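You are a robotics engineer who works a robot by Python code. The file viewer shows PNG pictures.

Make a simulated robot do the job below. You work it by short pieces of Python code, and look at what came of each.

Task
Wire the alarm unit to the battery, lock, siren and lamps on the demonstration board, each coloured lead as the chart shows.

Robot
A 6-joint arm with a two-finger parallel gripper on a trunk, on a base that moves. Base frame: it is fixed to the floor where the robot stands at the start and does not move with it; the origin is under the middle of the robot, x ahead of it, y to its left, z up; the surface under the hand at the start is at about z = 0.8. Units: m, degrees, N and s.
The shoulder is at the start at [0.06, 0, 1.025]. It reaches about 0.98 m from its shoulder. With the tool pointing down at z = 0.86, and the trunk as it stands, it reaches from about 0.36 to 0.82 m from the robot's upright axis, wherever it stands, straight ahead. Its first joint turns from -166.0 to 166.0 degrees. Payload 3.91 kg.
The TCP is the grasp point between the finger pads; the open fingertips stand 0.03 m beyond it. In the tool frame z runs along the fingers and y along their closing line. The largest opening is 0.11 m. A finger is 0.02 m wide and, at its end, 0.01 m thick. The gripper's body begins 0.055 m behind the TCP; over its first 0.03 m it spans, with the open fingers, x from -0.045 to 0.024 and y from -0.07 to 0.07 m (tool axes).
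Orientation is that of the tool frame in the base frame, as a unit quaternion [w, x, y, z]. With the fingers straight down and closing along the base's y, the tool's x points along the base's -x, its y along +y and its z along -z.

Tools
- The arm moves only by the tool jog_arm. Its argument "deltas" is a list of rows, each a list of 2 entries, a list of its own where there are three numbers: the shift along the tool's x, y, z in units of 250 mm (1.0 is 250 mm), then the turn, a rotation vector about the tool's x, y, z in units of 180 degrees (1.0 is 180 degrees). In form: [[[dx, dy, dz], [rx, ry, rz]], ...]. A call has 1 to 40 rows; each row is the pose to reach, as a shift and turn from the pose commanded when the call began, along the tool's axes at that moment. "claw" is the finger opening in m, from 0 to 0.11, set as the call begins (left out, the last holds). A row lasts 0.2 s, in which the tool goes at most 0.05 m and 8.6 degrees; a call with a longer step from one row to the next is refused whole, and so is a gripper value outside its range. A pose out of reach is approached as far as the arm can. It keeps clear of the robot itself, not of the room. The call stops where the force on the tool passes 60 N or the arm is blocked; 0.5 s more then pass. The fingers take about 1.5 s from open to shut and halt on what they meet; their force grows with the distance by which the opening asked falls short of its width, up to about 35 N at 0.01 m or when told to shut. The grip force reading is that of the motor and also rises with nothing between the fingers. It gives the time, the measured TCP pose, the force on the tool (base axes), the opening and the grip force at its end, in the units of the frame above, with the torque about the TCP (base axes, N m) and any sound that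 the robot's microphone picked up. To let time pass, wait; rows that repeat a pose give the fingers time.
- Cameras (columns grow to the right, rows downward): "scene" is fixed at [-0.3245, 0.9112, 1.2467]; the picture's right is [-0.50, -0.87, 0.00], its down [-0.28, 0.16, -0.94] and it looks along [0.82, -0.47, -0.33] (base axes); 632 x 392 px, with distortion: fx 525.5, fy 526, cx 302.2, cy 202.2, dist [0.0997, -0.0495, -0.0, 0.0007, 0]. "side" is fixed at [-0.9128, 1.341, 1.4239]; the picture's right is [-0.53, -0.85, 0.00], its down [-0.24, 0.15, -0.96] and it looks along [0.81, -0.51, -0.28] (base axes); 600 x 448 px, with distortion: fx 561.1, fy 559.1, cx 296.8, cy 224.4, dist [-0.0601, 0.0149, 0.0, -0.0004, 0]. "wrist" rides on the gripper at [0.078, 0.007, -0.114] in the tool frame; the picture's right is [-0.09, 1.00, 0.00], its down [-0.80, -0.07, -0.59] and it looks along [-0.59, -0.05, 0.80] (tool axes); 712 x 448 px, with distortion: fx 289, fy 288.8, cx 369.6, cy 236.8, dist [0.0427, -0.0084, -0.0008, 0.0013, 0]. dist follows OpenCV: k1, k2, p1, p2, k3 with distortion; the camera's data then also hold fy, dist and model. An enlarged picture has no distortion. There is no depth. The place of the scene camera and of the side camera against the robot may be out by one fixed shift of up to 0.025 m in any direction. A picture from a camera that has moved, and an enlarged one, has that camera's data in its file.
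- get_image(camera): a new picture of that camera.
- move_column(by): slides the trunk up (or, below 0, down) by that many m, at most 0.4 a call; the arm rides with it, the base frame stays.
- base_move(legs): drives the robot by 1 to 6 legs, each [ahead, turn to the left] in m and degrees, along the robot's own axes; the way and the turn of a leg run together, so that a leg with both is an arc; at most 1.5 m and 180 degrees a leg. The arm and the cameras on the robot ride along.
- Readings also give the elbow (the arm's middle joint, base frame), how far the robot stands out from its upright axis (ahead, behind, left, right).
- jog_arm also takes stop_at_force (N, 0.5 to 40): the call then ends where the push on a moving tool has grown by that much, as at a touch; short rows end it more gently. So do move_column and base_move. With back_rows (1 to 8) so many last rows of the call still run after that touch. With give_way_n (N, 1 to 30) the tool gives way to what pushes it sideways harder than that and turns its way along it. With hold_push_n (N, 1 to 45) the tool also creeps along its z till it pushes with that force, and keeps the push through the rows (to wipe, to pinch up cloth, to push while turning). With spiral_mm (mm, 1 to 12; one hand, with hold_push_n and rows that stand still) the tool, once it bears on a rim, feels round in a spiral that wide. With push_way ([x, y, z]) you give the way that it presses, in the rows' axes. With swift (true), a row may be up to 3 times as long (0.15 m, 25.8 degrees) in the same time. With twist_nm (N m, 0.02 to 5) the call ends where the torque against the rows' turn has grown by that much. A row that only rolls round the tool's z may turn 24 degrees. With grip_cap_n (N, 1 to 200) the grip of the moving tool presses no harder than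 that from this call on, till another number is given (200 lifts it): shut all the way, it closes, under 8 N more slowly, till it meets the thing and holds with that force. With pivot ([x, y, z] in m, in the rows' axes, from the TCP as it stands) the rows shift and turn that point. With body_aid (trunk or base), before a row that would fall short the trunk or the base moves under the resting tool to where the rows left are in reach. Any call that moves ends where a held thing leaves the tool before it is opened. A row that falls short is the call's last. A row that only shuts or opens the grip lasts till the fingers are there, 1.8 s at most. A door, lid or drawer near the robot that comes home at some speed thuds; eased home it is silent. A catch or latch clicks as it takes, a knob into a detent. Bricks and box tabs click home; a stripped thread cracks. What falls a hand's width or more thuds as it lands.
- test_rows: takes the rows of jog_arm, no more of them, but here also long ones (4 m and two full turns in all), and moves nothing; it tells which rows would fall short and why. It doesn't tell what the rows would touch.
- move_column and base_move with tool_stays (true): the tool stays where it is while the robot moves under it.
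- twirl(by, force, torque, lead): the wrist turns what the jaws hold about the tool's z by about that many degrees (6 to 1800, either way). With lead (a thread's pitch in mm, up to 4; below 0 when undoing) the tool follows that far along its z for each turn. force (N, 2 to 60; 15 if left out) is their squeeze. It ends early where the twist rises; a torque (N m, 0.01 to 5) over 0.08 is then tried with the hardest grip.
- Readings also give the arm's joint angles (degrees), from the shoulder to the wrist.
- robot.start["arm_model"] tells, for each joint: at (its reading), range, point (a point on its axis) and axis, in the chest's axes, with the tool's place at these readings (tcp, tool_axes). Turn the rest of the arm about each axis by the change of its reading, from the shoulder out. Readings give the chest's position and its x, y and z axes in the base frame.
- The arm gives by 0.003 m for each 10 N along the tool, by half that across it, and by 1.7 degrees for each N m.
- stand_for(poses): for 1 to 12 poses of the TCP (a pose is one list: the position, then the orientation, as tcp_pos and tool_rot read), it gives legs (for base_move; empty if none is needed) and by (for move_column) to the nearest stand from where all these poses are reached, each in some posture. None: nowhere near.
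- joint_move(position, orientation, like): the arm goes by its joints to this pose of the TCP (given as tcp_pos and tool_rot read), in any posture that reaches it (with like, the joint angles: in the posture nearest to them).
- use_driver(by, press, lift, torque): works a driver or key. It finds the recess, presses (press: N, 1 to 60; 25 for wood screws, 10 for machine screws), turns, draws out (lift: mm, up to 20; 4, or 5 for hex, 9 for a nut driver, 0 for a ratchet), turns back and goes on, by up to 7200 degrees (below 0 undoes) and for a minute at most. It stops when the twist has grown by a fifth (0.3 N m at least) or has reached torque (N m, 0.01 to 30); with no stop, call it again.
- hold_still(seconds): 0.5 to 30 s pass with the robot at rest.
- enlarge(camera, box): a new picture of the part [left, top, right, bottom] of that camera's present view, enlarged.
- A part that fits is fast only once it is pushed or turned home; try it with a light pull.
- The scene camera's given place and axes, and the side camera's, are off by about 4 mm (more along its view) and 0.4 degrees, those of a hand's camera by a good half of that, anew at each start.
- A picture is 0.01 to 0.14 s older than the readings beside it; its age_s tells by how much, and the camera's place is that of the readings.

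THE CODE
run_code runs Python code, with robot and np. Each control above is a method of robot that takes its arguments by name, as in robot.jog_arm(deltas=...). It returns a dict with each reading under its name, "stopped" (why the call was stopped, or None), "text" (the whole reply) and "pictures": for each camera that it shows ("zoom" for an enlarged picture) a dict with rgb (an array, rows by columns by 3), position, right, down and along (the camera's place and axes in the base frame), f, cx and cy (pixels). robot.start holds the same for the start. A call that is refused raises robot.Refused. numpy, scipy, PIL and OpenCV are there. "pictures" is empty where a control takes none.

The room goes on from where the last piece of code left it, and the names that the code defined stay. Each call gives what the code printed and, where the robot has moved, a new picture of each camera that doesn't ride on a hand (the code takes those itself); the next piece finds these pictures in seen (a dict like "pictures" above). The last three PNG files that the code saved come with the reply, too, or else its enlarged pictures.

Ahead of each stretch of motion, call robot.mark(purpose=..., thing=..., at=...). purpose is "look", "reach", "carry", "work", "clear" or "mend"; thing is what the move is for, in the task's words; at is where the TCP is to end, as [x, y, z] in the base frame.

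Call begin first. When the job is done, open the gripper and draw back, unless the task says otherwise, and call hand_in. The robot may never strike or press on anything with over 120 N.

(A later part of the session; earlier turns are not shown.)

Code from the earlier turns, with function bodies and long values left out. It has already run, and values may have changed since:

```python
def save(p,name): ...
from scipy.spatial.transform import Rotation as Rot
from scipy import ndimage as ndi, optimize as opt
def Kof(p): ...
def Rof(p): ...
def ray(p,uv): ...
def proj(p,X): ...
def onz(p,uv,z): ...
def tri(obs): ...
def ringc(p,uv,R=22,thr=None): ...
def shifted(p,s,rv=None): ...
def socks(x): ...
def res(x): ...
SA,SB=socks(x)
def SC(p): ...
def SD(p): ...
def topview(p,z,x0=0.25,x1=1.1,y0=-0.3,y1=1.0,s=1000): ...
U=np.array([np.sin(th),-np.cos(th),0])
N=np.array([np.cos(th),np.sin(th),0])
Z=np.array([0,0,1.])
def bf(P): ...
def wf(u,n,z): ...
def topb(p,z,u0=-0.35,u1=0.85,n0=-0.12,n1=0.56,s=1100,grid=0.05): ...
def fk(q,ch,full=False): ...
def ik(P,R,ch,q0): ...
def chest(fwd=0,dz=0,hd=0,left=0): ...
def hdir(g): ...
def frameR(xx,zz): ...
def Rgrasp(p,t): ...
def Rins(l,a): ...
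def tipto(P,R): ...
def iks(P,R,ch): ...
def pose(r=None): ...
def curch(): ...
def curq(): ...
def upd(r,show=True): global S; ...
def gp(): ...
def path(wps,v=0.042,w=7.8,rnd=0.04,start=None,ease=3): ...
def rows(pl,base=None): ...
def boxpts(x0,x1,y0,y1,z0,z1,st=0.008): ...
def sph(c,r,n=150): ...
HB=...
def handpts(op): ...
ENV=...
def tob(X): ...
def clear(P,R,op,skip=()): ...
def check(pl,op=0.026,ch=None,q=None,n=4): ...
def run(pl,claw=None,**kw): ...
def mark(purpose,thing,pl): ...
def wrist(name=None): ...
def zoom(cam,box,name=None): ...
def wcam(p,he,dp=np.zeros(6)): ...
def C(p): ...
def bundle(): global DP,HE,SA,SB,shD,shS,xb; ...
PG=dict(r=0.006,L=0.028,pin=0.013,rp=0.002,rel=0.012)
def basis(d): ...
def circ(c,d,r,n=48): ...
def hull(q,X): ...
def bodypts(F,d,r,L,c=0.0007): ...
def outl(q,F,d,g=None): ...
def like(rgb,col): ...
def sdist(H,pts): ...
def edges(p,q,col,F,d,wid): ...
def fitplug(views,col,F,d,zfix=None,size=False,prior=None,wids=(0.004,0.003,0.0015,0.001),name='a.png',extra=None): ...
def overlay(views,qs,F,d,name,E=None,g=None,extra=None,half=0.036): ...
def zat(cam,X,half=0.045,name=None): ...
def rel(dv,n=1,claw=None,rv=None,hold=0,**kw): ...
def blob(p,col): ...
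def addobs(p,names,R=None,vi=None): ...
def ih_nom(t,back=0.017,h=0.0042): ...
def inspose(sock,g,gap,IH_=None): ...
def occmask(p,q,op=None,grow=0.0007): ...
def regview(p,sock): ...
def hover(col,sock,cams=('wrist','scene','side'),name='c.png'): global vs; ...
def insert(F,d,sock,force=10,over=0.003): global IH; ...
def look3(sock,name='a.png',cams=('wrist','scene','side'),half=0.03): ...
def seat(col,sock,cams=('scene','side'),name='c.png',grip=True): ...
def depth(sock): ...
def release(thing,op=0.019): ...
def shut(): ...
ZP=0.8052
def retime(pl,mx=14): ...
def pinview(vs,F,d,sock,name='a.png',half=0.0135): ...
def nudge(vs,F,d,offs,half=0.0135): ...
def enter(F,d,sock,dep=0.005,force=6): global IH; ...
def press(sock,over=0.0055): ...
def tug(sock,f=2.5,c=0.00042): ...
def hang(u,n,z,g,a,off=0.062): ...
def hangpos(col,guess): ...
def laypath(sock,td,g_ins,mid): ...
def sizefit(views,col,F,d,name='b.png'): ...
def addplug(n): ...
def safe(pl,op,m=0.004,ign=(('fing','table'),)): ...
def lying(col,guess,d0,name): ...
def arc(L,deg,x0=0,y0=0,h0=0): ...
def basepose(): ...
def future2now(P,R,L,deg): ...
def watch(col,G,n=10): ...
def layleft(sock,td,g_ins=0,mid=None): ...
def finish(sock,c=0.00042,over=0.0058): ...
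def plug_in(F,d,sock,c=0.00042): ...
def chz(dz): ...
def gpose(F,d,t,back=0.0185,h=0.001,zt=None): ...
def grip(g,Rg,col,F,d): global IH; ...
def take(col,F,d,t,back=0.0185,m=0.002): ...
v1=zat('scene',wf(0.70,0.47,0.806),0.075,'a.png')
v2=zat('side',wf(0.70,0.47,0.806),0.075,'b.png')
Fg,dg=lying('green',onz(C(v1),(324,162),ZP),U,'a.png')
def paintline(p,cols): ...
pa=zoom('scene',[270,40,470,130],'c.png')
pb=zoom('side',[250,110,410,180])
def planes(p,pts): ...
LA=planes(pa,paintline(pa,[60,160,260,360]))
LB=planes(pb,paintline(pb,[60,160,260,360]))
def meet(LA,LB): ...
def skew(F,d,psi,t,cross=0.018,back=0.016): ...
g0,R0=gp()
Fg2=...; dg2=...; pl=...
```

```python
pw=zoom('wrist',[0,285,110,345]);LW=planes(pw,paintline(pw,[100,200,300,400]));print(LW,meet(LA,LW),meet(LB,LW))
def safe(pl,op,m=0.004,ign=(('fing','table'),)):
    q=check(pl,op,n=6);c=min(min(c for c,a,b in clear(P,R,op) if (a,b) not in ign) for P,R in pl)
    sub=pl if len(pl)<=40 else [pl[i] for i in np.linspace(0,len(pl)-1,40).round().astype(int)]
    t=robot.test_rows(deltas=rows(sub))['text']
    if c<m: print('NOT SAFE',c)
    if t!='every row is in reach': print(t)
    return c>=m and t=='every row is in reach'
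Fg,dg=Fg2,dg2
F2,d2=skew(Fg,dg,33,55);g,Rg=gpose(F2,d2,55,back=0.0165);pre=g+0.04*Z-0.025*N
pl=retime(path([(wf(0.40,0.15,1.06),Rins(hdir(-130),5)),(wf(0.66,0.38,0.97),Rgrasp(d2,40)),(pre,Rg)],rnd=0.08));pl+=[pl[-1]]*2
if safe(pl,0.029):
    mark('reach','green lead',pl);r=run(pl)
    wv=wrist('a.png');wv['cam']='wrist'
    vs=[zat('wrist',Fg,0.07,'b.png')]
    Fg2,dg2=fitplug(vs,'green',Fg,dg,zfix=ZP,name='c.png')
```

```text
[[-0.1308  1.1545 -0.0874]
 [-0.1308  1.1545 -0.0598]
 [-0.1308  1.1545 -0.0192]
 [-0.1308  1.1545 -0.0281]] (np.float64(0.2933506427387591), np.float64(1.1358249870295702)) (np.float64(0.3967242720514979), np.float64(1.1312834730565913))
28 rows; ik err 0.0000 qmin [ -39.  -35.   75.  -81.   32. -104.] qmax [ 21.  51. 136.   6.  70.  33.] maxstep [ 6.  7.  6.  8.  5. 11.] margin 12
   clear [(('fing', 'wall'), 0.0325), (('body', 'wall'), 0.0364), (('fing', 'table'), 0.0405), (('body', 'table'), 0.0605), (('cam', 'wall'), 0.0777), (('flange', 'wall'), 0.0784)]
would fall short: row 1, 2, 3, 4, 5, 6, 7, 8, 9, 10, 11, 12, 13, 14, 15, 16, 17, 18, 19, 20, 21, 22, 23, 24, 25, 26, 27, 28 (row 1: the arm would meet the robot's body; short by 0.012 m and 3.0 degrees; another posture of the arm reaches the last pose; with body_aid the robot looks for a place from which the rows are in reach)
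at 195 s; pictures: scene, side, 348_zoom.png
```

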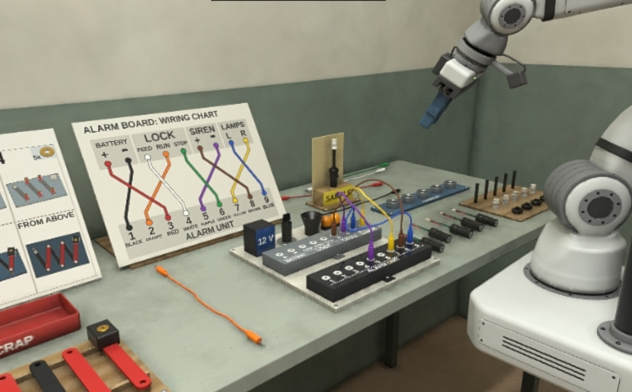

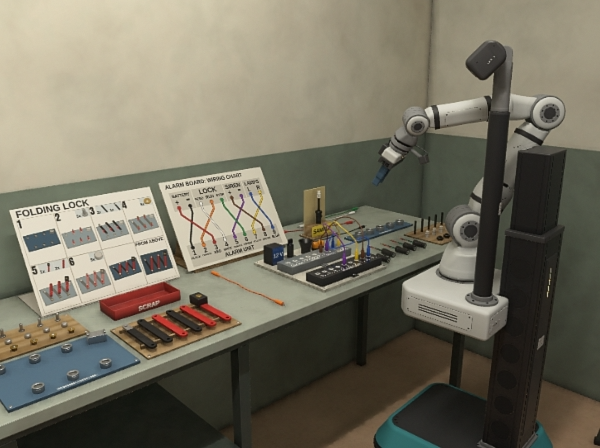

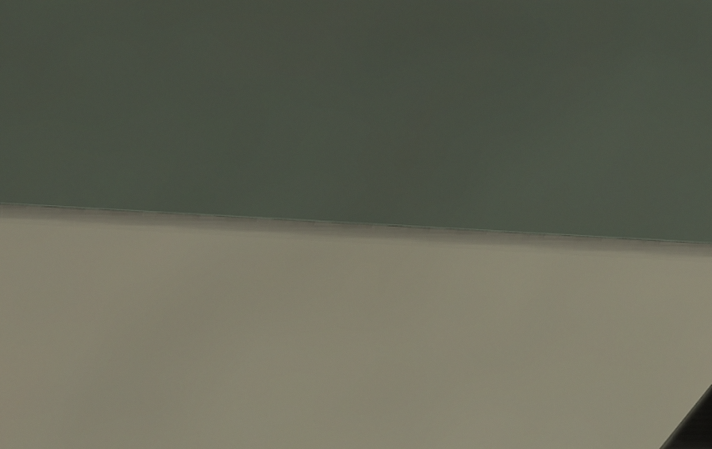

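```python
LW=planes(pw,[(100,207),(400,225),(700,242)]);print(LW,meet(LA,LW),meet(LB,LW))
g0,R0=gp()
pl=retime(path([(wf(0.24,0.09,1.07),Rins(hdir(-165),22)),(wf(0.42,0.20,1.06),Rins(hdir(-120),0)),(wf(0.66,0.38,0.97),Rgrasp(d2,40)),(pre,Rg)],rnd=0.07));pl+=[pl[-1]]*2
okp=safe(pl,0.029);print(okp)
```

```text
[[-0.1308  1.1545 -0.0802]
 [-0.1308  1.1545 -0.0799]
 [-0.1308  1.1545 -0.0799]] (np.float64(0.5516156008689781), np.float64(1.0999258134820489)) (np.float64(0.5481965214982593), np.float64(1.100199039019458))
28 rows; ik err 0.0000 qmin [ -39.  -35.   75.  -81.   32. -104.] qmax [ 21.  51. 136.   4.  74.  33.] maxstep [ 6.  8.  6.  9.  6. 13.] margin 12
   clear [(('fing', 'wall'), 0.0325), (('body', 'wall'), 0.0364), (('fing', 'table'), 0.0405), (('body', 'table'), 0.0605), (('cam', 'wall'), 0.0777), (('flange', 'wall'), 0.0784)]
would fall short: row 1 (row 1: the arm would meet the robot's body; short by 0.011 m and 1.0 degrees; another posture of the arm reaches the last pose; with body_aid the robot looks for a place from which the rows are in reach)
False
at 195 s; pictures: scene, side
```

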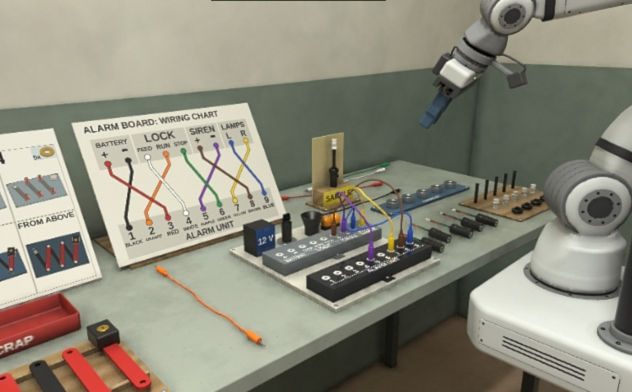

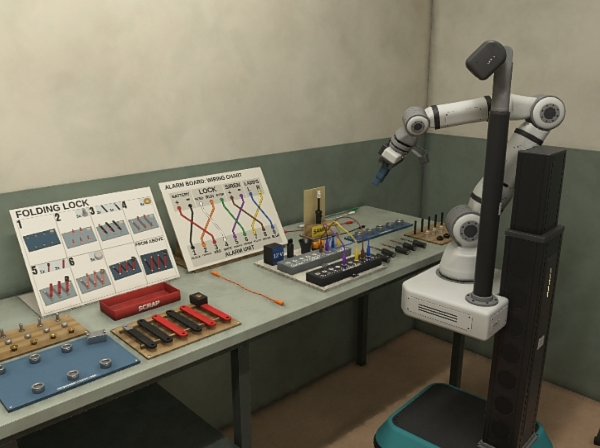

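```python
pl=retime(path([(wf(0.22,0.09,1.07),Rins(hdir(-165),22)),(wf(0.42,0.20,1.06),Rins(hdir(-120),0)),(wf(0.66,0.38,0.97),Rgrasp(d2,40)),(pre,Rg)],rnd=0.07))[1:];pl+=[pl[-1]]*2
print(np.linalg.norm(pl[0][0]-pose()[0]))
if safe(pl,0.029):
    mark('reach','green lead',pl);r=run(pl)
    wv=wrist('a.png');wv['cam']='wrist'
    vs=[zat('wrist',Fg,0.07,'b.png')]
    Fg2,dg2=fitplug(vs,'green',Fg,dg,zfix=ZP,name='c.png')
```

```text
0.04030601823601852
28 rows; ik err 0.0000 qmin [ -39.  -35.   75.  -81.   32. -105.] qmax [ 21.  51. 136.   4.  74.  33.] maxstep [ 6.  8.  6.  8.  6. 14.] margin 12
   clear [(('fing', 'wall'), 0.0325), (('body', 'wall'), 0.0364), (('fing', 'table'), 0.0405), (('body', 'table'), 0.0605), (('cam', 'wall'), 0.0777), (('flange', 'wall'), 0.0784)]
t 200.6 tip [0.7529 0.4937 0.8533] F [0.2, -0.4, 0.3] open 0.0285 grip 0.1 q [ 20.6  51.2  75.3 -81.2  32.2 -75.5] stopped: None
    ['mean force: [0.31, -0.4, -0.34]', "joints allow a turn about the tool's z of: [240.0, -90.0]"]
   off aim mm [3.1 0.1 2.7] deg 0.66
green front [0.7655 0.5124 0.8052] dir [1.    0.008 0.   ] r,L 0.0052 0.0264 n [62] rms 0.42
at 201 s; pictures: scene, side, a.png, b.png, c.png
```

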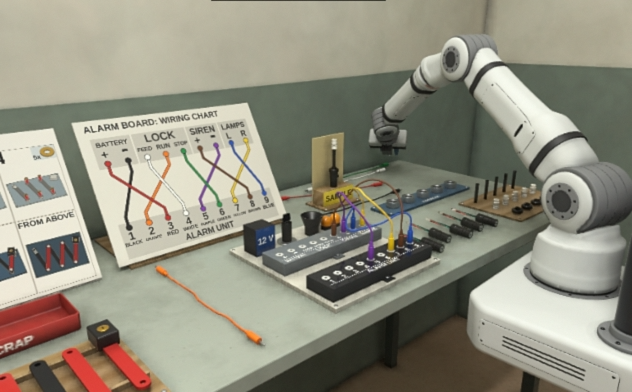

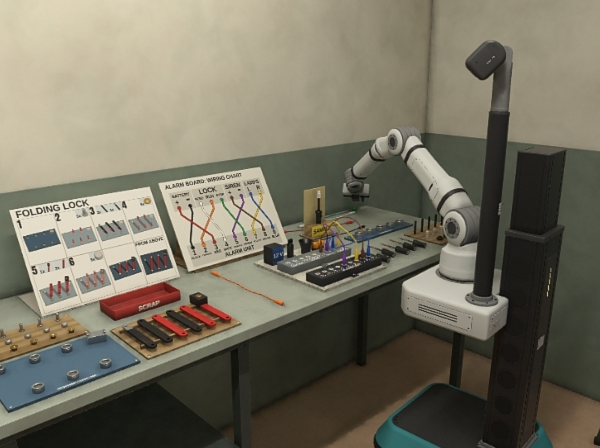

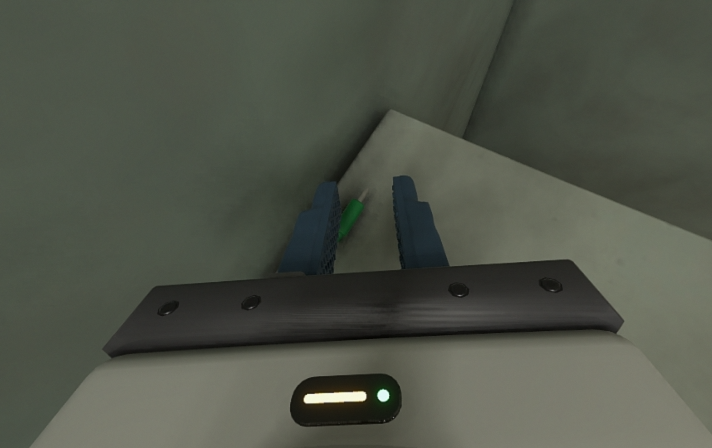

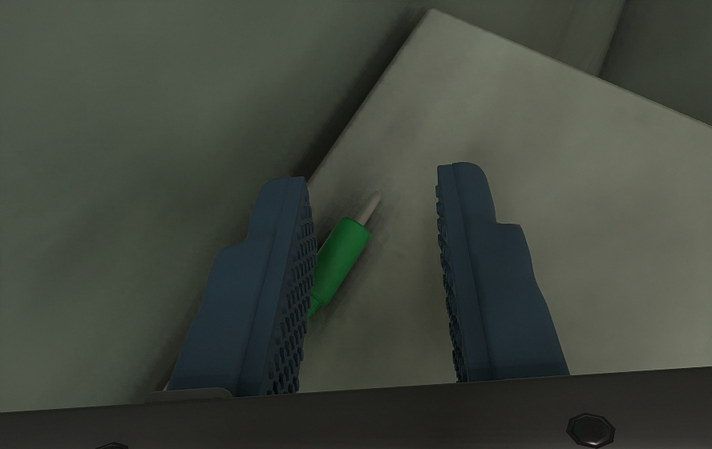

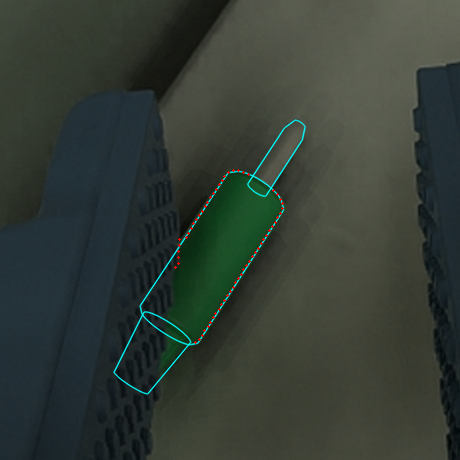

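```python
Fg,dg=(Fg+Fg2)/2,dg2
F2,d2=skew(Fg,dg,33,55,cross=0.019);g,Rg=gpose(F2,d2,55,back=0.017,h=0.0012)
pl=path([(g+0.02*Z,Rg),(g,Rg)],v=0.005,w=1.5,rnd=0.008,ease=1);pl+=[pl[-1]]
if safe(pl,0.029):
    mark('reach','green lead',pl);r=run(pl,stop_at_force=4)
    P,R=pose();print('corner',bf(P+0.03*R[:,2]-0.01*R[:,0]))
    _=zat('wrist',Fg,0.04,'a.png')
    if r['stopped'] is None:
        upd(robot.jog_arm(deltas=[[[0,0,0],[0,0,0]]],claw=0.0125))
        vs=[zat('wrist',Fg,0.04,'b.png')];vs[0]['occ']=occmask(vs[0],C(vs[0]))
        Fl,dl=fitplug(vs,'green',F2,d2,zfix=ZP,name='c.png')
```

```text
12 rows; ik err 0.0000 qmin [ 20.  51.  69. -81.  32. -78.] qmax [ 21.  58.  75. -78.  33. -75.] maxstep [0. 1. 1. 1. 0. 1.] margin 60
   clear [(('fing', 'table'), 0.0007), (('fing', 'wall'), 0.0075), (('body', 'wall'), 0.0112), (('body', 'table'), 0.0208), (('flange', 'table'), 0.0491), (('cam', 'wall'), 0.0525)]
t 203.1 tip [0.7507 0.5136 0.8104] F [0.2, 0.0, 1.1] open 0.0285 grip 0.1 q [ 19.8  57.6  69.7 -81.7  32.8 -73.5] stopped: None
    ["joints allow a turn about the tool's z of: [240.0, -100.0]"]
   off aim mm [-2.   0.3 -0.3] deg 0.19
corner [0.748  0.5118 0.8004]
t 203.9 tip [0.7507 0.5135 0.8104] F [-1.0, -0.4, 0.8] open 0.013 grip 1.2 q [ 19.8  57.6  69.7 -81.7  32.8 -73.6] stopped: None
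    ['mean force: [-0.06, 0.11, 0.72]', "joints allow a turn about the tool's z of: [240.0, -100.0]"]
green front [0.7659 0.5193 0.8052] dir [0.924 0.382 0.   ] r,L 0.0052 0.0264 n [35] rms 0.12
at 204 s; pictures: scene, side, a.png, b.png, c.png
```

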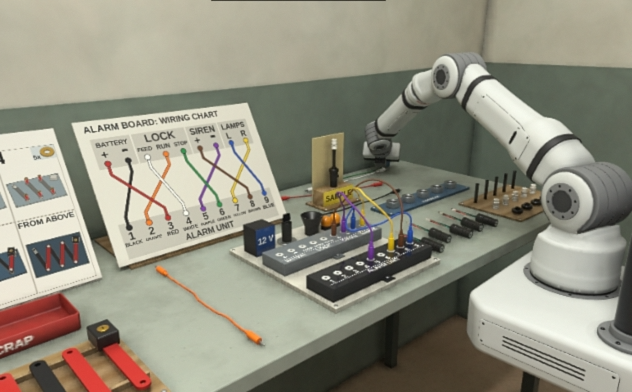

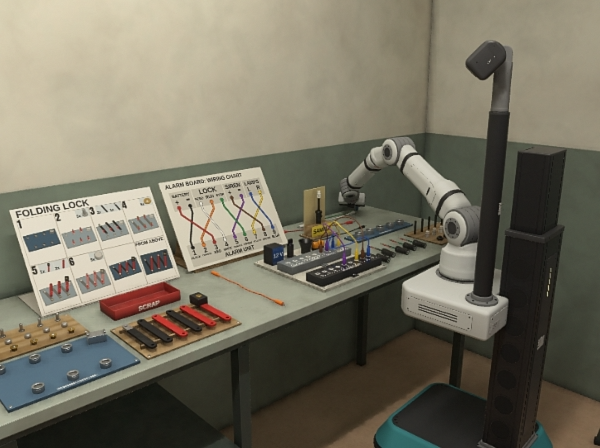

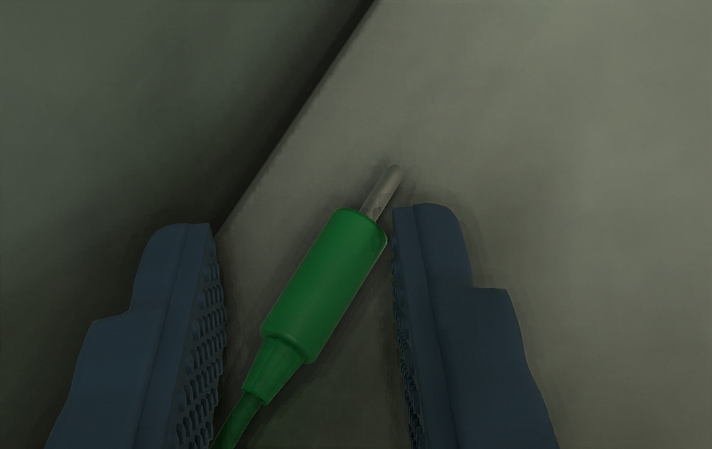

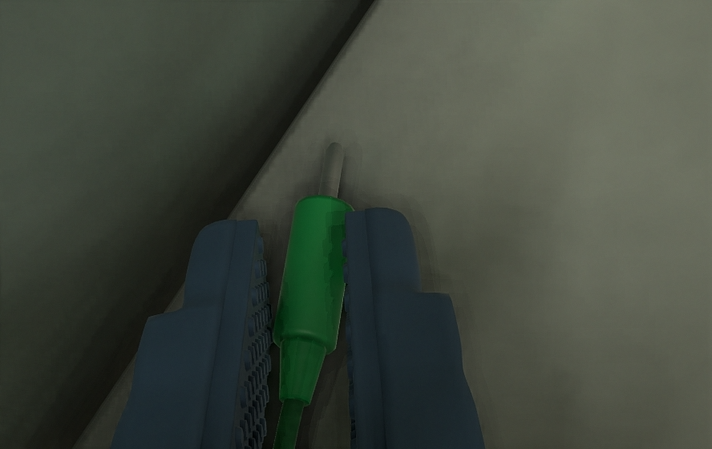

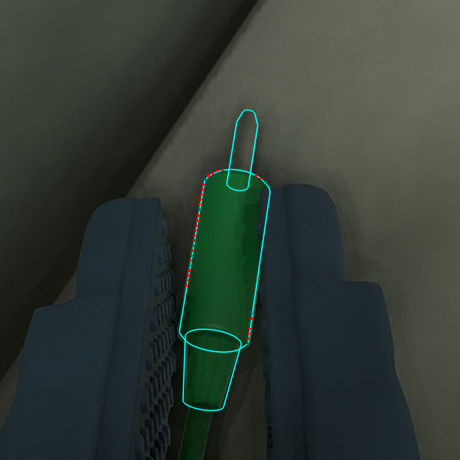

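```python
shut()
P,R=pose();IH=ih_nom(55,0.0185,0.0047)
vs=[zat('wrist',Fg,0.04,'b.png')]
overlay(vs,[C(v) for v in vs],P+R@IH[0],R@IH[1],'c.png');print(IH)
```

```text
t 204.8 tip [0.7506 0.5138 0.8104] F [0.7, -0.6, 1.4] open 0.0096 grip 34.9 q [ 19.9  57.6  69.6 -81.   32.6 -74.1] stopped: None
    ['mean force: [-0.17, -0.27, 1.36]', "joints allow a turn about the tool's z of: [240.0, -100.0]"]
(array([0.0045, 0.    , 0.0425]), array([0.5736, 0.    , 0.8192]))
at 205 s; pictures: scene, side, b.png, c.png
```

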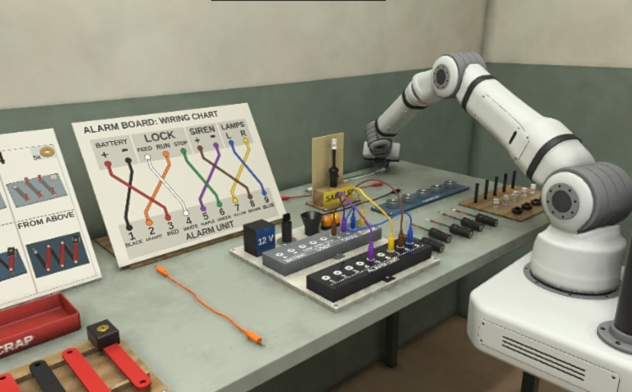

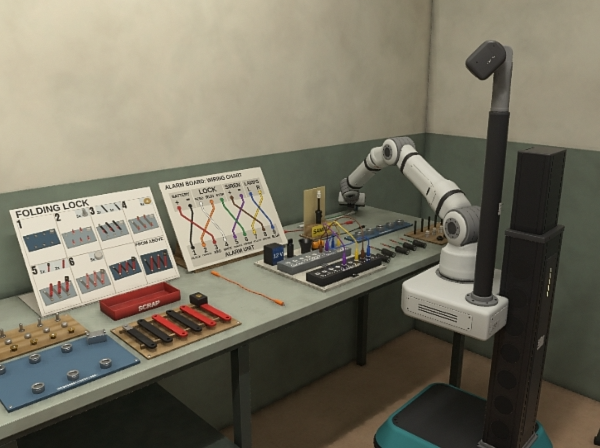

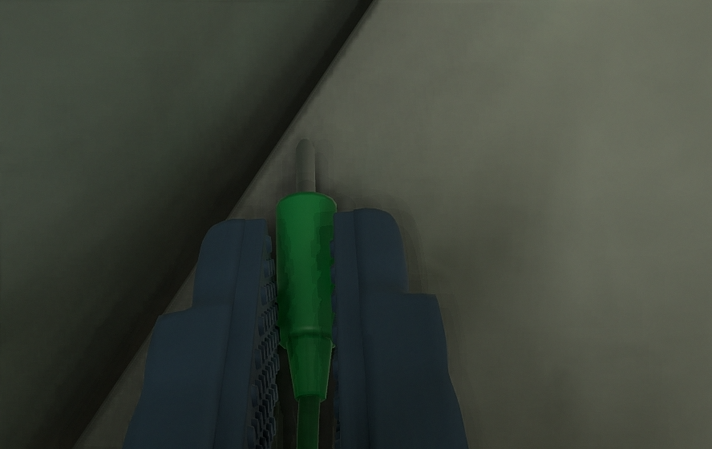

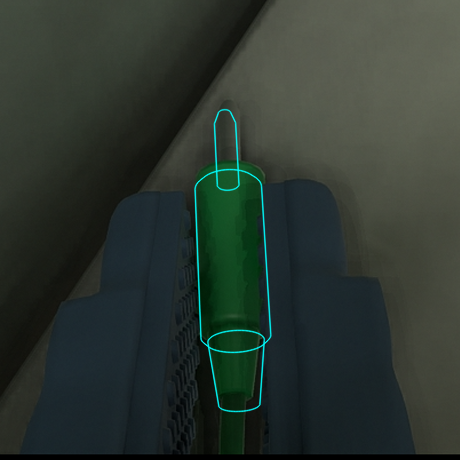

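```python
IH=ih_nom(55,0.020,0.0047)
g0,R0=gp()
def farcarry(first,td):
    return retime(path(first+[(wf(0.50,0.29,1.22),Rgrasp(hdir(-38),25)),(wf(0.15,0.29,1.22),Rgrasp(hdir(-5),25)),(wf(td[0]+0.04,0.21,1.19),Rgrasp(hdir(0),25)),hang(td[0],td[1],1.11,0,0)],v=0.036,ease=6,rnd=0.06))
pl=farcarry([(g0+0.04*Z-0.012*N-0.008*U,R0),(wf(0.68,0.475,0.98),Rgrasp(hdir(-57),50)),(wf(0.60,0.46,1.12),Rgrasp(hdir(-57),45)),(wf(0.565,0.40,1.20),Rgrasp(hdir(-50),35))],(-0.13,0.056));pl+=[pl[-1]]
if safe(pl,0.01):
    mark('carry','green lead',pl);r=run(pl)
    G=wf(-0.13,0.056,0.885)
    v=zat('scene',G+0.1*Z,0.16,'a.png');w=zat('wrist',G,0.06,'b.png')
```

```text
42 rows; ik err 0.0000 qmin [ -52.    7.   37.  -81.   33. -145.] qmax [ 20.  58.  76.  -0. 101. -74.] maxstep [4. 5. 6. 6. 5. 6.] margin 14
   clear [(('fing', 'table'), 0.006), (('body', 'wall'), 0.0146), (('fing', 'wall'), 0.0188), (('body', 'table'), 0.0262), (('flange', 'table'), 0.0546), (('cam', 'wall'), 0.0562)]
t 213.9 tip [-0.1304  0.117   1.1117] F [0.9, 0.8, 0.0] open 0.0096 grip 34.7 q [ -52.3   40.7   37.7    0.   101.3 -123.7] stopped: None
    ["joints allow a turn about the tool's z of: [290.0, -40.0]"]
   off aim mm [-1.1  0.   1.7] deg 0.32
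at 214 s; pictures: scene, side, a.png, b.png
```

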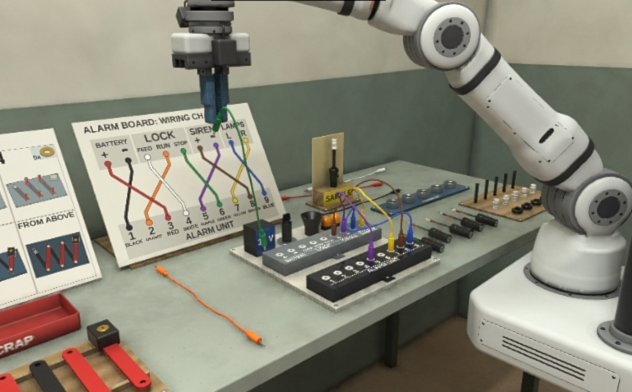

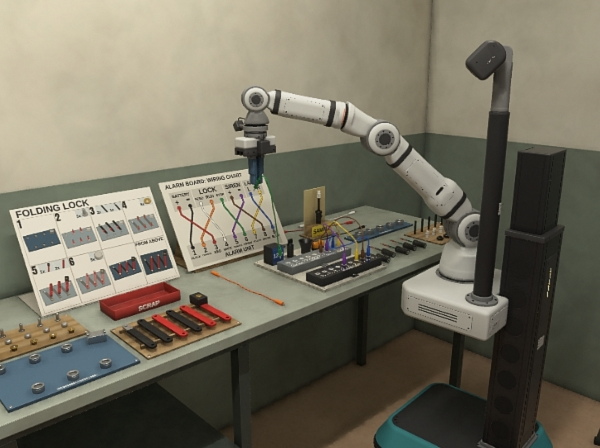

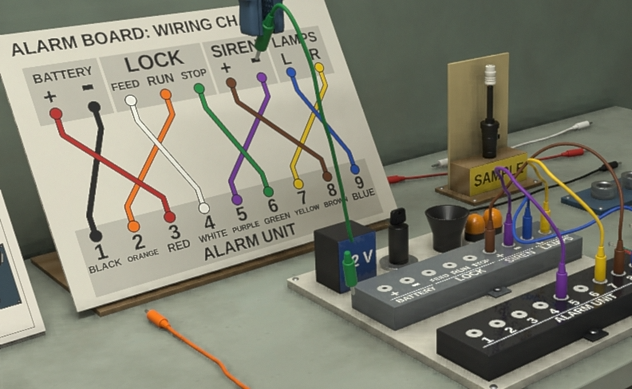

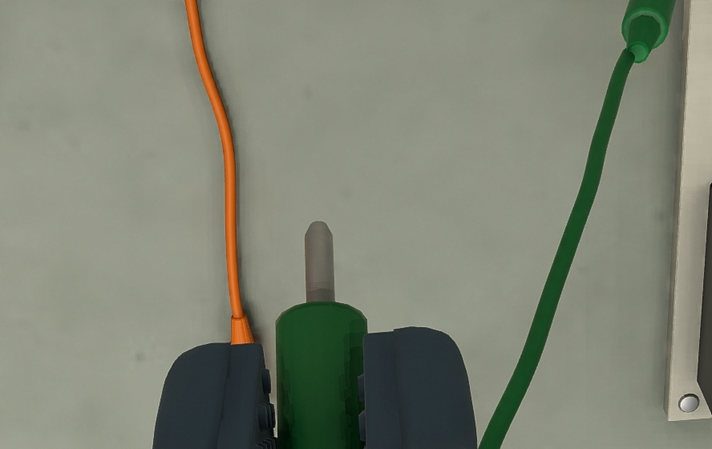

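```python
o=watch('green',G,4)
w=zat('wrist',G,0.06,'b.png');v=zat('scene',G,0.06,'a.png')
_=zoom('scene',[270,140,420,235],'c.png')
```

```text
[[0.7 0.4 0.1 0.1]
 [1.6 2.  2.2 2.2]]
at 218 s; pictures: b.png, a.png, c.png
```

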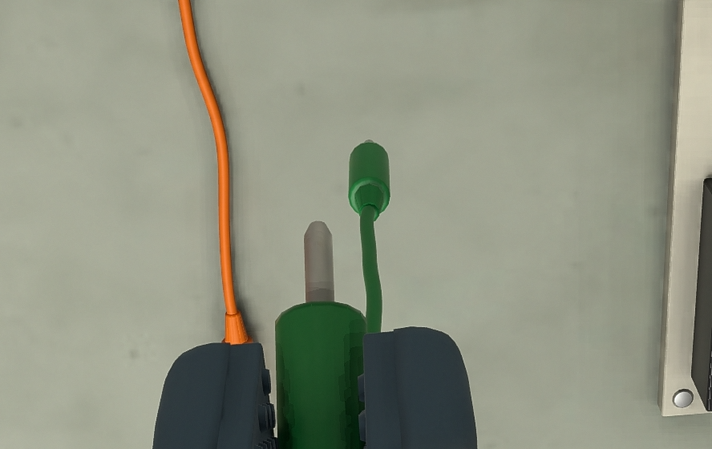

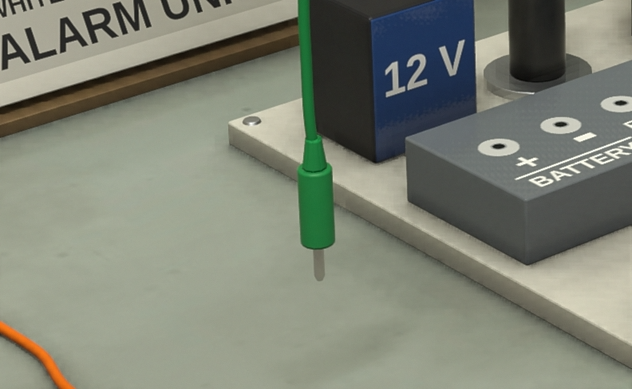

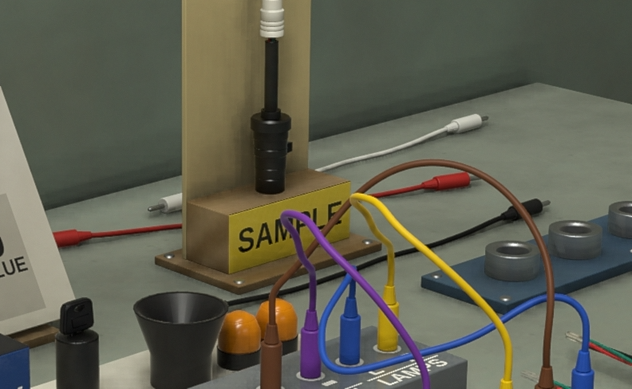

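```python
def layleft(sock,td,g_ins=0,mid=None):
    gh,Rh=inspose(sock,g_ins,0.008);u0,n0=td;us=bf(sock)[0];al=np.degrees(np.arctan2(IH[1][0],IH[1][2]))
    a=wf(u0,n0+0.064,1.070);b=wf(u0+0.06,n0+0.066,1.036)
    m=mid if mid is not None else wf(0.5*(u0+0.06)+0.5*(us-0.04),0.5*(n0+0.066)+0.5*0.16,0.972)
    return retime(path([(a,Rins(hdir(g_ins),0)),(b,Rins(hdir(g_ins),2)),(m,Rins(hdir(g_ins),0.35*al)),(gh+0.04*Z-0.035*U+0.015*N,Rins(hdir(g_ins),0.78*al)),(gh+0.014*Z,Rh),(gh,Rh)],v=0.022,ease=4,rnd=0.02))
pl=layleft(SB[4],(-0.13,0.056));pl+=[pl[-1]]*2
if safe(pl,0.01):
    mark('carry','green lead',pl);r=run(pl)
    _=zoom('scene',[220,180,420,310],'b.png')
    F,d=hover('green',SB[4]);pinview(vs,F,d,SB[4])
```

```text
22 rows; ik err 0.0000 qmin [ -52.   29.   38.   -0.   80. -157.] qmax [ -26.   41.   90.   16.  101. -124.] maxstep [2. 3. 7. 2. 4. 3.] margin 14
   clear [(('fing', 'B6'), 0.0087), (('fing', 'blkB'), 0.0295), (('fing', 'B7'), 0.0377), (('fing', 'horn'), 0.0377), (('fing', 'key'), 0.0413), (('body', 'key'), 0.0459)]
t 222.9 tip [0.1187 0.1354 0.8758] F [0.5, -0.2, -0.5] open 0.0096 grip 35.4 q [ -25.5   36.2   90.3   16.4   85.3 -156.4] stopped: None
    ['mean force: [0.0, -0.07, -0.36]', "joints allow a turn about the tool's z of: [320.0, -10.0]"]
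   off aim mm [-0.8 -2.7  2.1] deg 0.34
wrist ring shift mm [0.7 0.9] area 0.97; scene ring not registered None; side ring not registered None; 
green front [0.1182 0.1318 0.8591] dir [ 0.007 -0.046 -0.999] r,L 0.0052 0.0264 n [5, 39, 38] rms 0.80
tip - socket (u,n,z) mm [ 2.08 -0.34 10.13] tilt 2.7 in hand [ 0.0067 -0.0006  0.0428] [0.5385 0.0026 0.8426]
px per mm 17.0
at 223 s; pictures: scene, side, b.png, c.png, a.png
```

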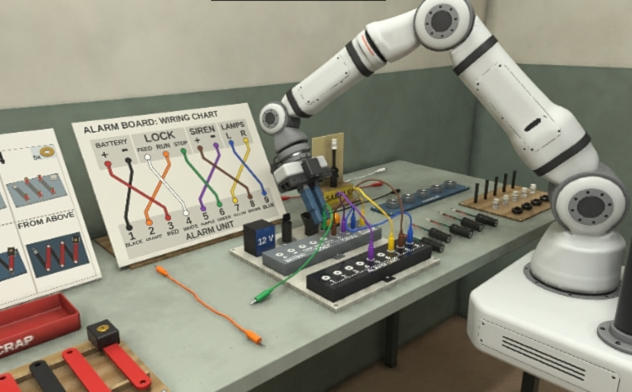

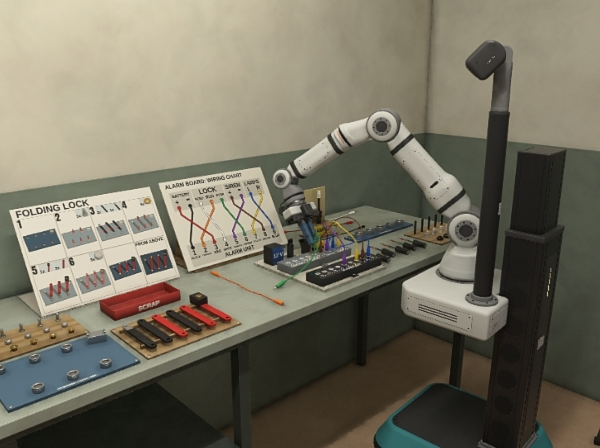

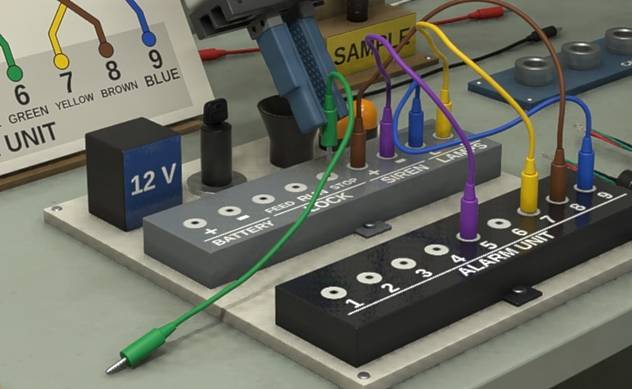

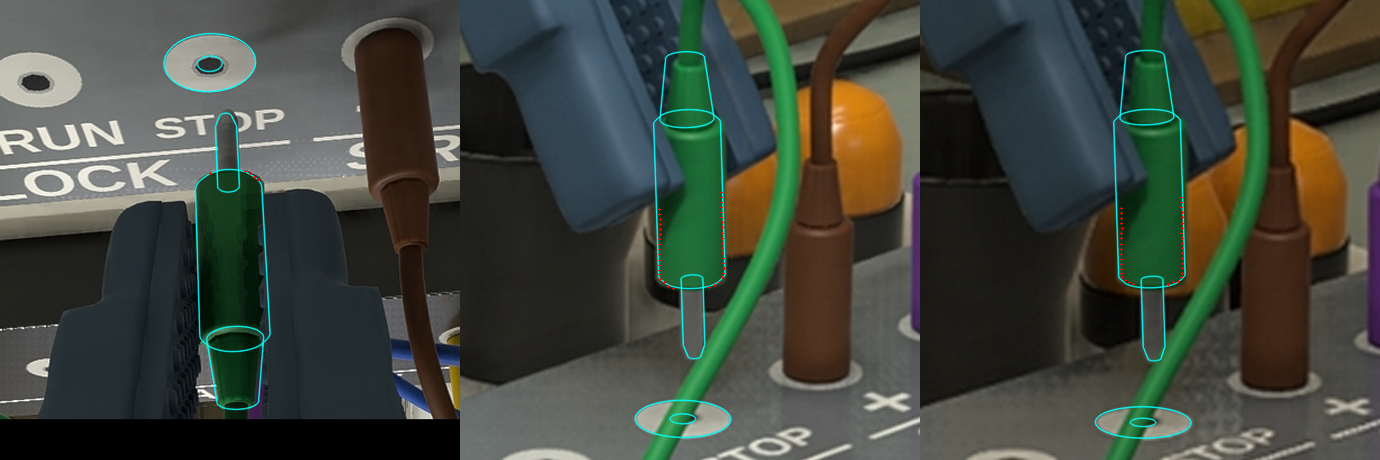

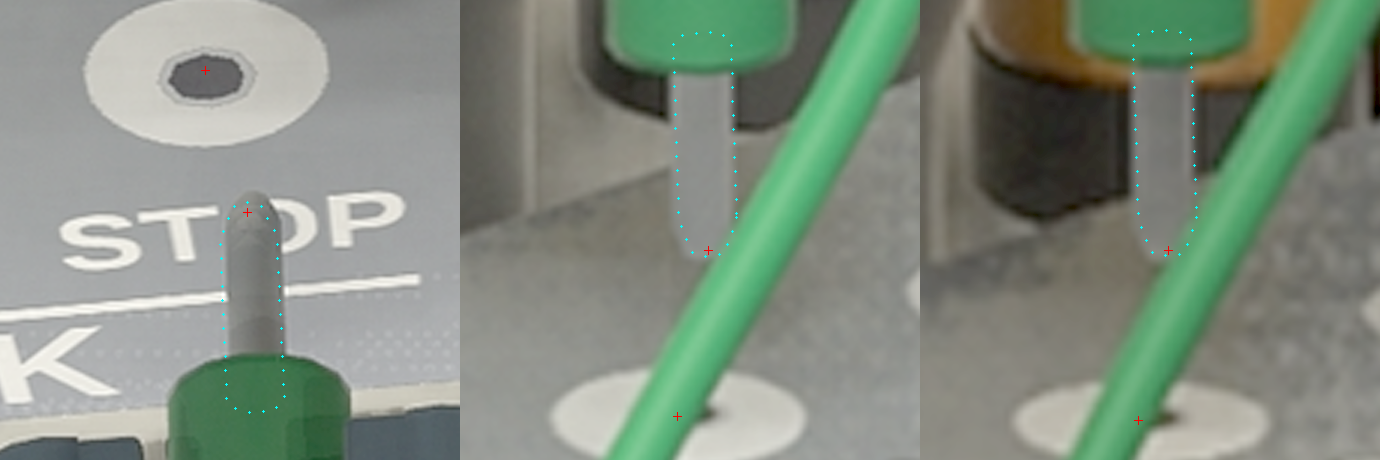

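```python
F=nudge(vs,F,d,[(6,-10),(-7,0),(-7,0)]);T=F+d*PG['pin'];d=(d-Z)/np.linalg.norm(d-Z);F=T-d*PG['pin']
ok=plug_in(F,d,SB[4],c=0.0004);seat('green',SB[4])
def loose(col,G,g):
    global v1,v2
    v1=zat('scene',G,0.04,'a.png');v2=zat('side',G,0.04)
    c0=onz(C(v1),blob(v1,col),0.806);print(bf(c0))
    return fitplug([v1,v2],col,c0+0.013*hdir(g),hdir(g),name='b.png',wids=(0.006,0.004,0.002,0.001),prior=lambda f,dd:[(f[2]-0.8054)/0.0004,dd[2]/0.1])
Fl,dl=loose('green',wf(-0.095,0.055,ZP),95)
```

```text
tip - socket [2.36 0.43 9.89]
t 224.5 tip [0.1151 0.1359 0.8638] F [-0.9, -1.9, 5.2] open 0.0096 grip 35.1 q [ -25.8   37.6   90.    16.6   84.6 -156.5] stopped: None
    ["joints allow a turn about the tool's z of: [330.0, -10.0]"]
   front - socket mm [-1.27  1.11 10.91]
t 225.9 tip [0.115  0.1352 0.8511] F [-1.8, -3.0, 10.7] open 0.0096 grip 34.7 q [ -25.7   38.6   90.4   16.6   83.5 -157.1] stopped: None
    ['mean force: [-1.31, -2.6, 10.5]', "joints allow a turn about the tool's z of: [330.0, -10.0]", 'heard: snap']
   front - socket mm [-1.38  0.41 -1.84]
t 226.8 tip [0.115  0.1351 0.8511] F [-1.0, -2.9, -1.8] open 0.0096 grip 34.9 q [ -25.8   38.3   90.8   16.5   83.1 -156.9] stopped: None
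    ['mean force: [-1.21, -2.29, -1.81]', "joints allow a turn about the tool's z of: [330.0, -10.0]"]
   front - socket mm [-1.32  0.38 -1.82]
snap True moved under pull mm 0.02
green front [0.116  0.1316 0.8358] dir [ 0.014 -0.014 -1.   ] r,L 0.0052 0.0264 n [36, 36] rms 0.34
gap mm -0.19
[-0.0916  0.0619  0.806 ]
green front [-0.1069  0.0629  0.8058] dir [-0.993  0.113 -0.043] r,L 0.0052 0.0264 n [66, 66] rms 0.51
at 227 s; pictures: scene, side, c.png, a.png, b.png
```

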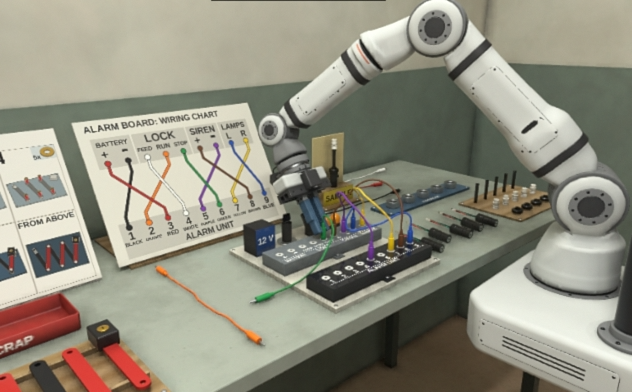

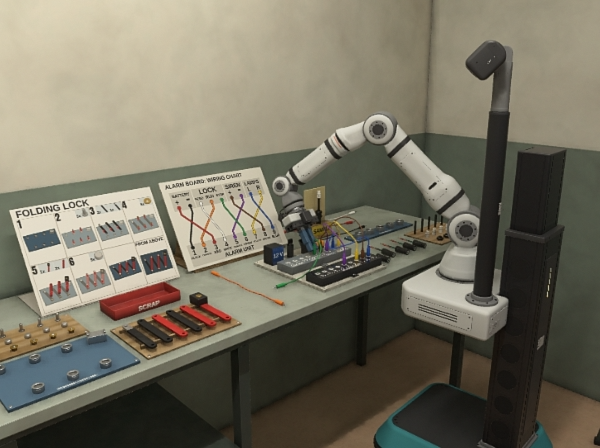

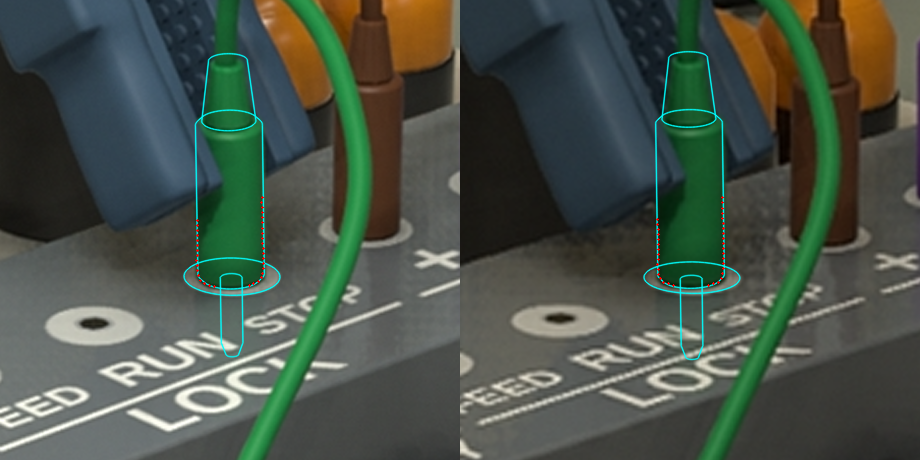

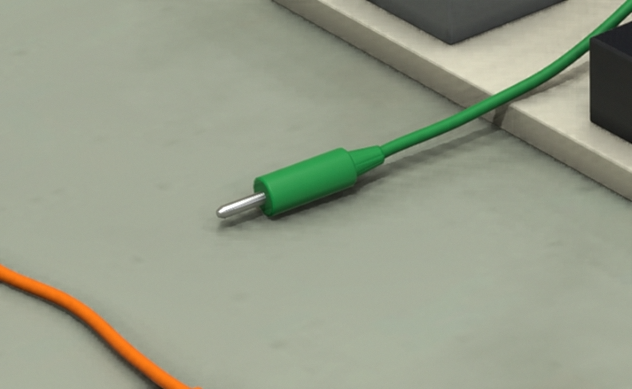

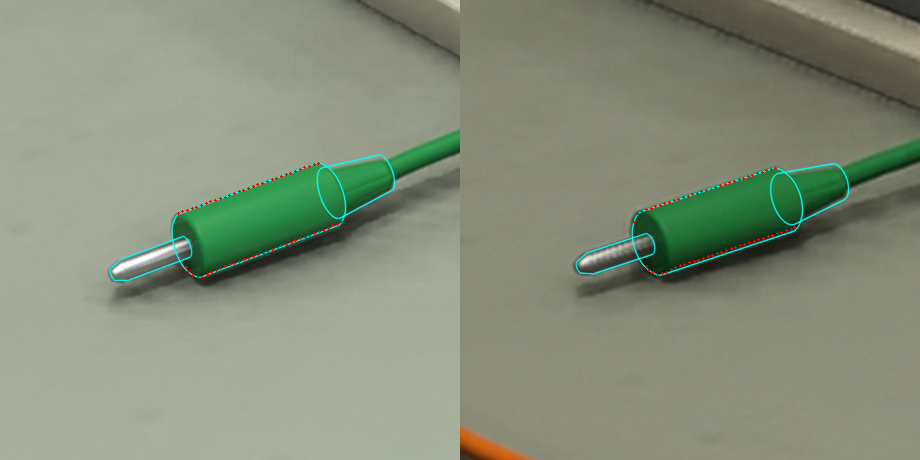

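```python
addplug('B5')
def toloose(Fl,dl,t,drop,via=None):
    g0,R0=gp();g,Rg=gpose(Fl,dl,t);b=bf(g0);e=bf(g)
    wp=[(g0-0.035*R0[:,2]+0.008*Z,R0),(wf(b[0]-0.03,0.19,0.98),Rins(hdir(-10),12)),(wf(b[0]-0.09,0.14,1.02),Rins(hdir(-95),0)),(wf(e[0]+0.04,0.08,1.0),Rins(hdir(178),0))]
    if drop>0.05: wp+=[(g+(drop+0.035)*Z,Rg)]
    else: wp+=[(g+0.09*Z,Rgrasp(dl,t-8)),(g+0.03*Z,Rg)]
    return retime(path(wp,rnd=0.05,w=8.2))
release('green lead',0.017)
pl=toloose(Fl,dl,43,0.15)
g,Rg=gpose(Fl,dl,43);print([(round(float(d),4),a,b) for d,a,b in sorted(clear(tipto(g,Rg),Rg,0.02))[:5]])
if safe(pl,0.017,m=0.001):
    mark('reach','green lead',g+0.035*Z);r=run(pl,claw=0.018)
    if r['stopped'] is None:
        r=upd(robot.move_column(by=-0.15))
        vs=[zat('wrist',Fl,0.04),zat('scene',Fl,0.04),zat('side',Fl,0.04)]
        for v in vs: v['occ']=occmask(v,C(v))
        Fl,dl=fitplug(vs,'green',Fl,dl,name='c.png')
```

```text
t 227.6 tip [0.1151 0.1372 0.8525] F [0.0, -0.2, -0.9] open 0.0164 grip 0.0 q [ -25.8   38.2   90.6   16.5   83.  -157.1] stopped: None
    ['mean force: [-0.66, -1.06, -0.83]', "joints allow a turn about the tool's z of: [330.0, -10.0]"]
[(0.0005, 'fing', 'table'), (0.0064, 'body', 'blkA'), (0.0151, 'body', 'blkB'), (0.0268, 'fing', 'blkB'), (0.0302, 'fing', 'blkA')]
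40 rows; ik err 0.0000 qmin [ -51.   12.   84.   -0.   30. -157.] qmax [-25.  38. 111.  45.  87. 112.] maxstep [ 2.  4.  3.  4.  5. 10.] margin 15
   clear [(('fing', 'B5'), 0.002), (('fing', 'B6'), 0.0064), (('fing', 'blkB'), 0.0203), (('fing', 'horn'), 0.0266), (('fing', 'key'), 0.0303), (('fing', 'B7'), 0.0339)]
would fall short: row 27, 28, 29, 30, 31, 32, 33, 34, 35, 36, 37, 38, 39, 40 (row 27: joint 6 at its end (1 is at the shoulder); short by 0.001 m and 133.0 degrees; another posture of the arm reaches the last pose; with body_aid the robot looks for a place from which the rows are in reach)
at 228 s; pictures: scene, side
```

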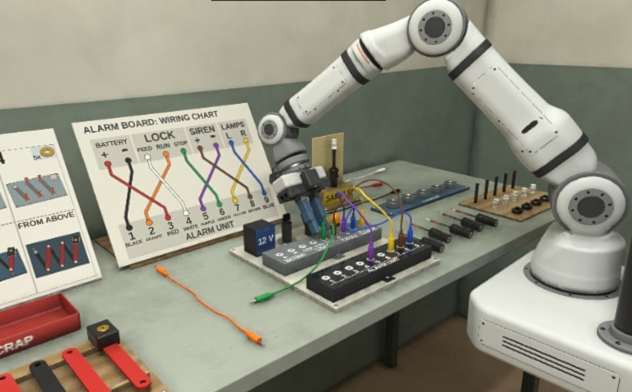

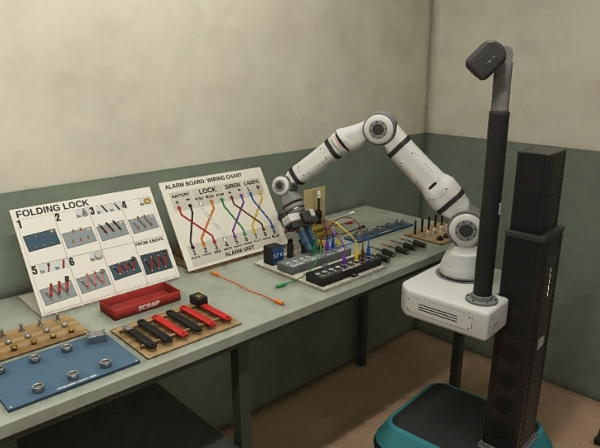

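```python
def unwrap(D):
    out=[];prev=np.zeros(3)
    for t,v in D:
        v=np.array(v);n=np.linalg.norm(v)
        if n>1e-6:
            w=v-2*v/n
            if np.linalg.norm(w-prev)<np.linalg.norm(v-prev): v=w
        out.append([t,list(map(float,v))]);prev=v
    return out
def safe(pl,op,m=0.004,ign=(('fing','table'),)):
    q=check(pl,op,n=6);c=min(min(c for c,a,b in clear(P,R,op) if (a,b) not in ign) for P,R in pl)
    sub=pl if len(pl)<=40 else [pl[i] for i in np.linspace(0,len(pl)-1,40).round().astype(int)]
    t=robot.test_rows(deltas=unwrap(rows(sub)))['text']
    if c<m: print('NOT SAFE',c)
    if t!='every row is in reach': print(t)
    return c>=m and t=='every row is in reach'
if safe(pl,0.017,m=0.001):
    mark('reach','green lead',g+0.035*Z);r=run(pl,claw=0.018)
    if r['stopped'] is None and np.linalg.norm(pose()[0]-pl[-1][0])<0.01:
        r=upd(robot.move_column(by=-0.15))
        vs=[zat('wrist',Fl,0.04),zat('scene',Fl,0.04),zat('side',Fl,0.04)]
        for v in vs: v['occ']=occmask(v,C(v))
        Fl,dl=fitplug(vs,'green',Fl,dl,name='c.png')
```

```text
40 rows; ik err 0.0000 qmin [ -51.   12.   84.   -0.   30. -157.] qmax [-25.  38. 111.  45.  87. 112.] maxstep [ 2.  4.  3.  4.  5. 10.] margin 15
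   clear [(('fing', 'B5'), 0.002), (('fing', 'B6'), 0.0064), (('fing', 'blkB'), 0.0203), (('fing', 'horn'), 0.0266), (('fing', 'key'), 0.0303), (('fing', 'B7'), 0.0339)]
t 236.0 tip [-0.0944  0.0601  0.9937] F [0.4, 0.0, -0.5] open 0.0172 grip 0.0 q [-46.9  12.  110.5  45.3  29.9 112.8] stopped: None
    ["joints allow a turn about the tool's z of: [60.0, -280.0]"]
   off aim mm [-1.3  0.3 -0.5] deg 0.35
t 238.4 tip [-0.0943  0.0596  0.8436] F [-0.4, -0.3, 0.1] open 0.0172 grip 0.0 q [-46.8  12.2 110.6  45.9  29.7 112.2] stopped: None
green front [-0.1079  0.0618  0.8065] dir [-0.992  0.12  -0.048] r,L 0.0052 0.0264 n [62, 66, 68] rms 0.57
at 238 s; pictures: scene, side, c.png
```

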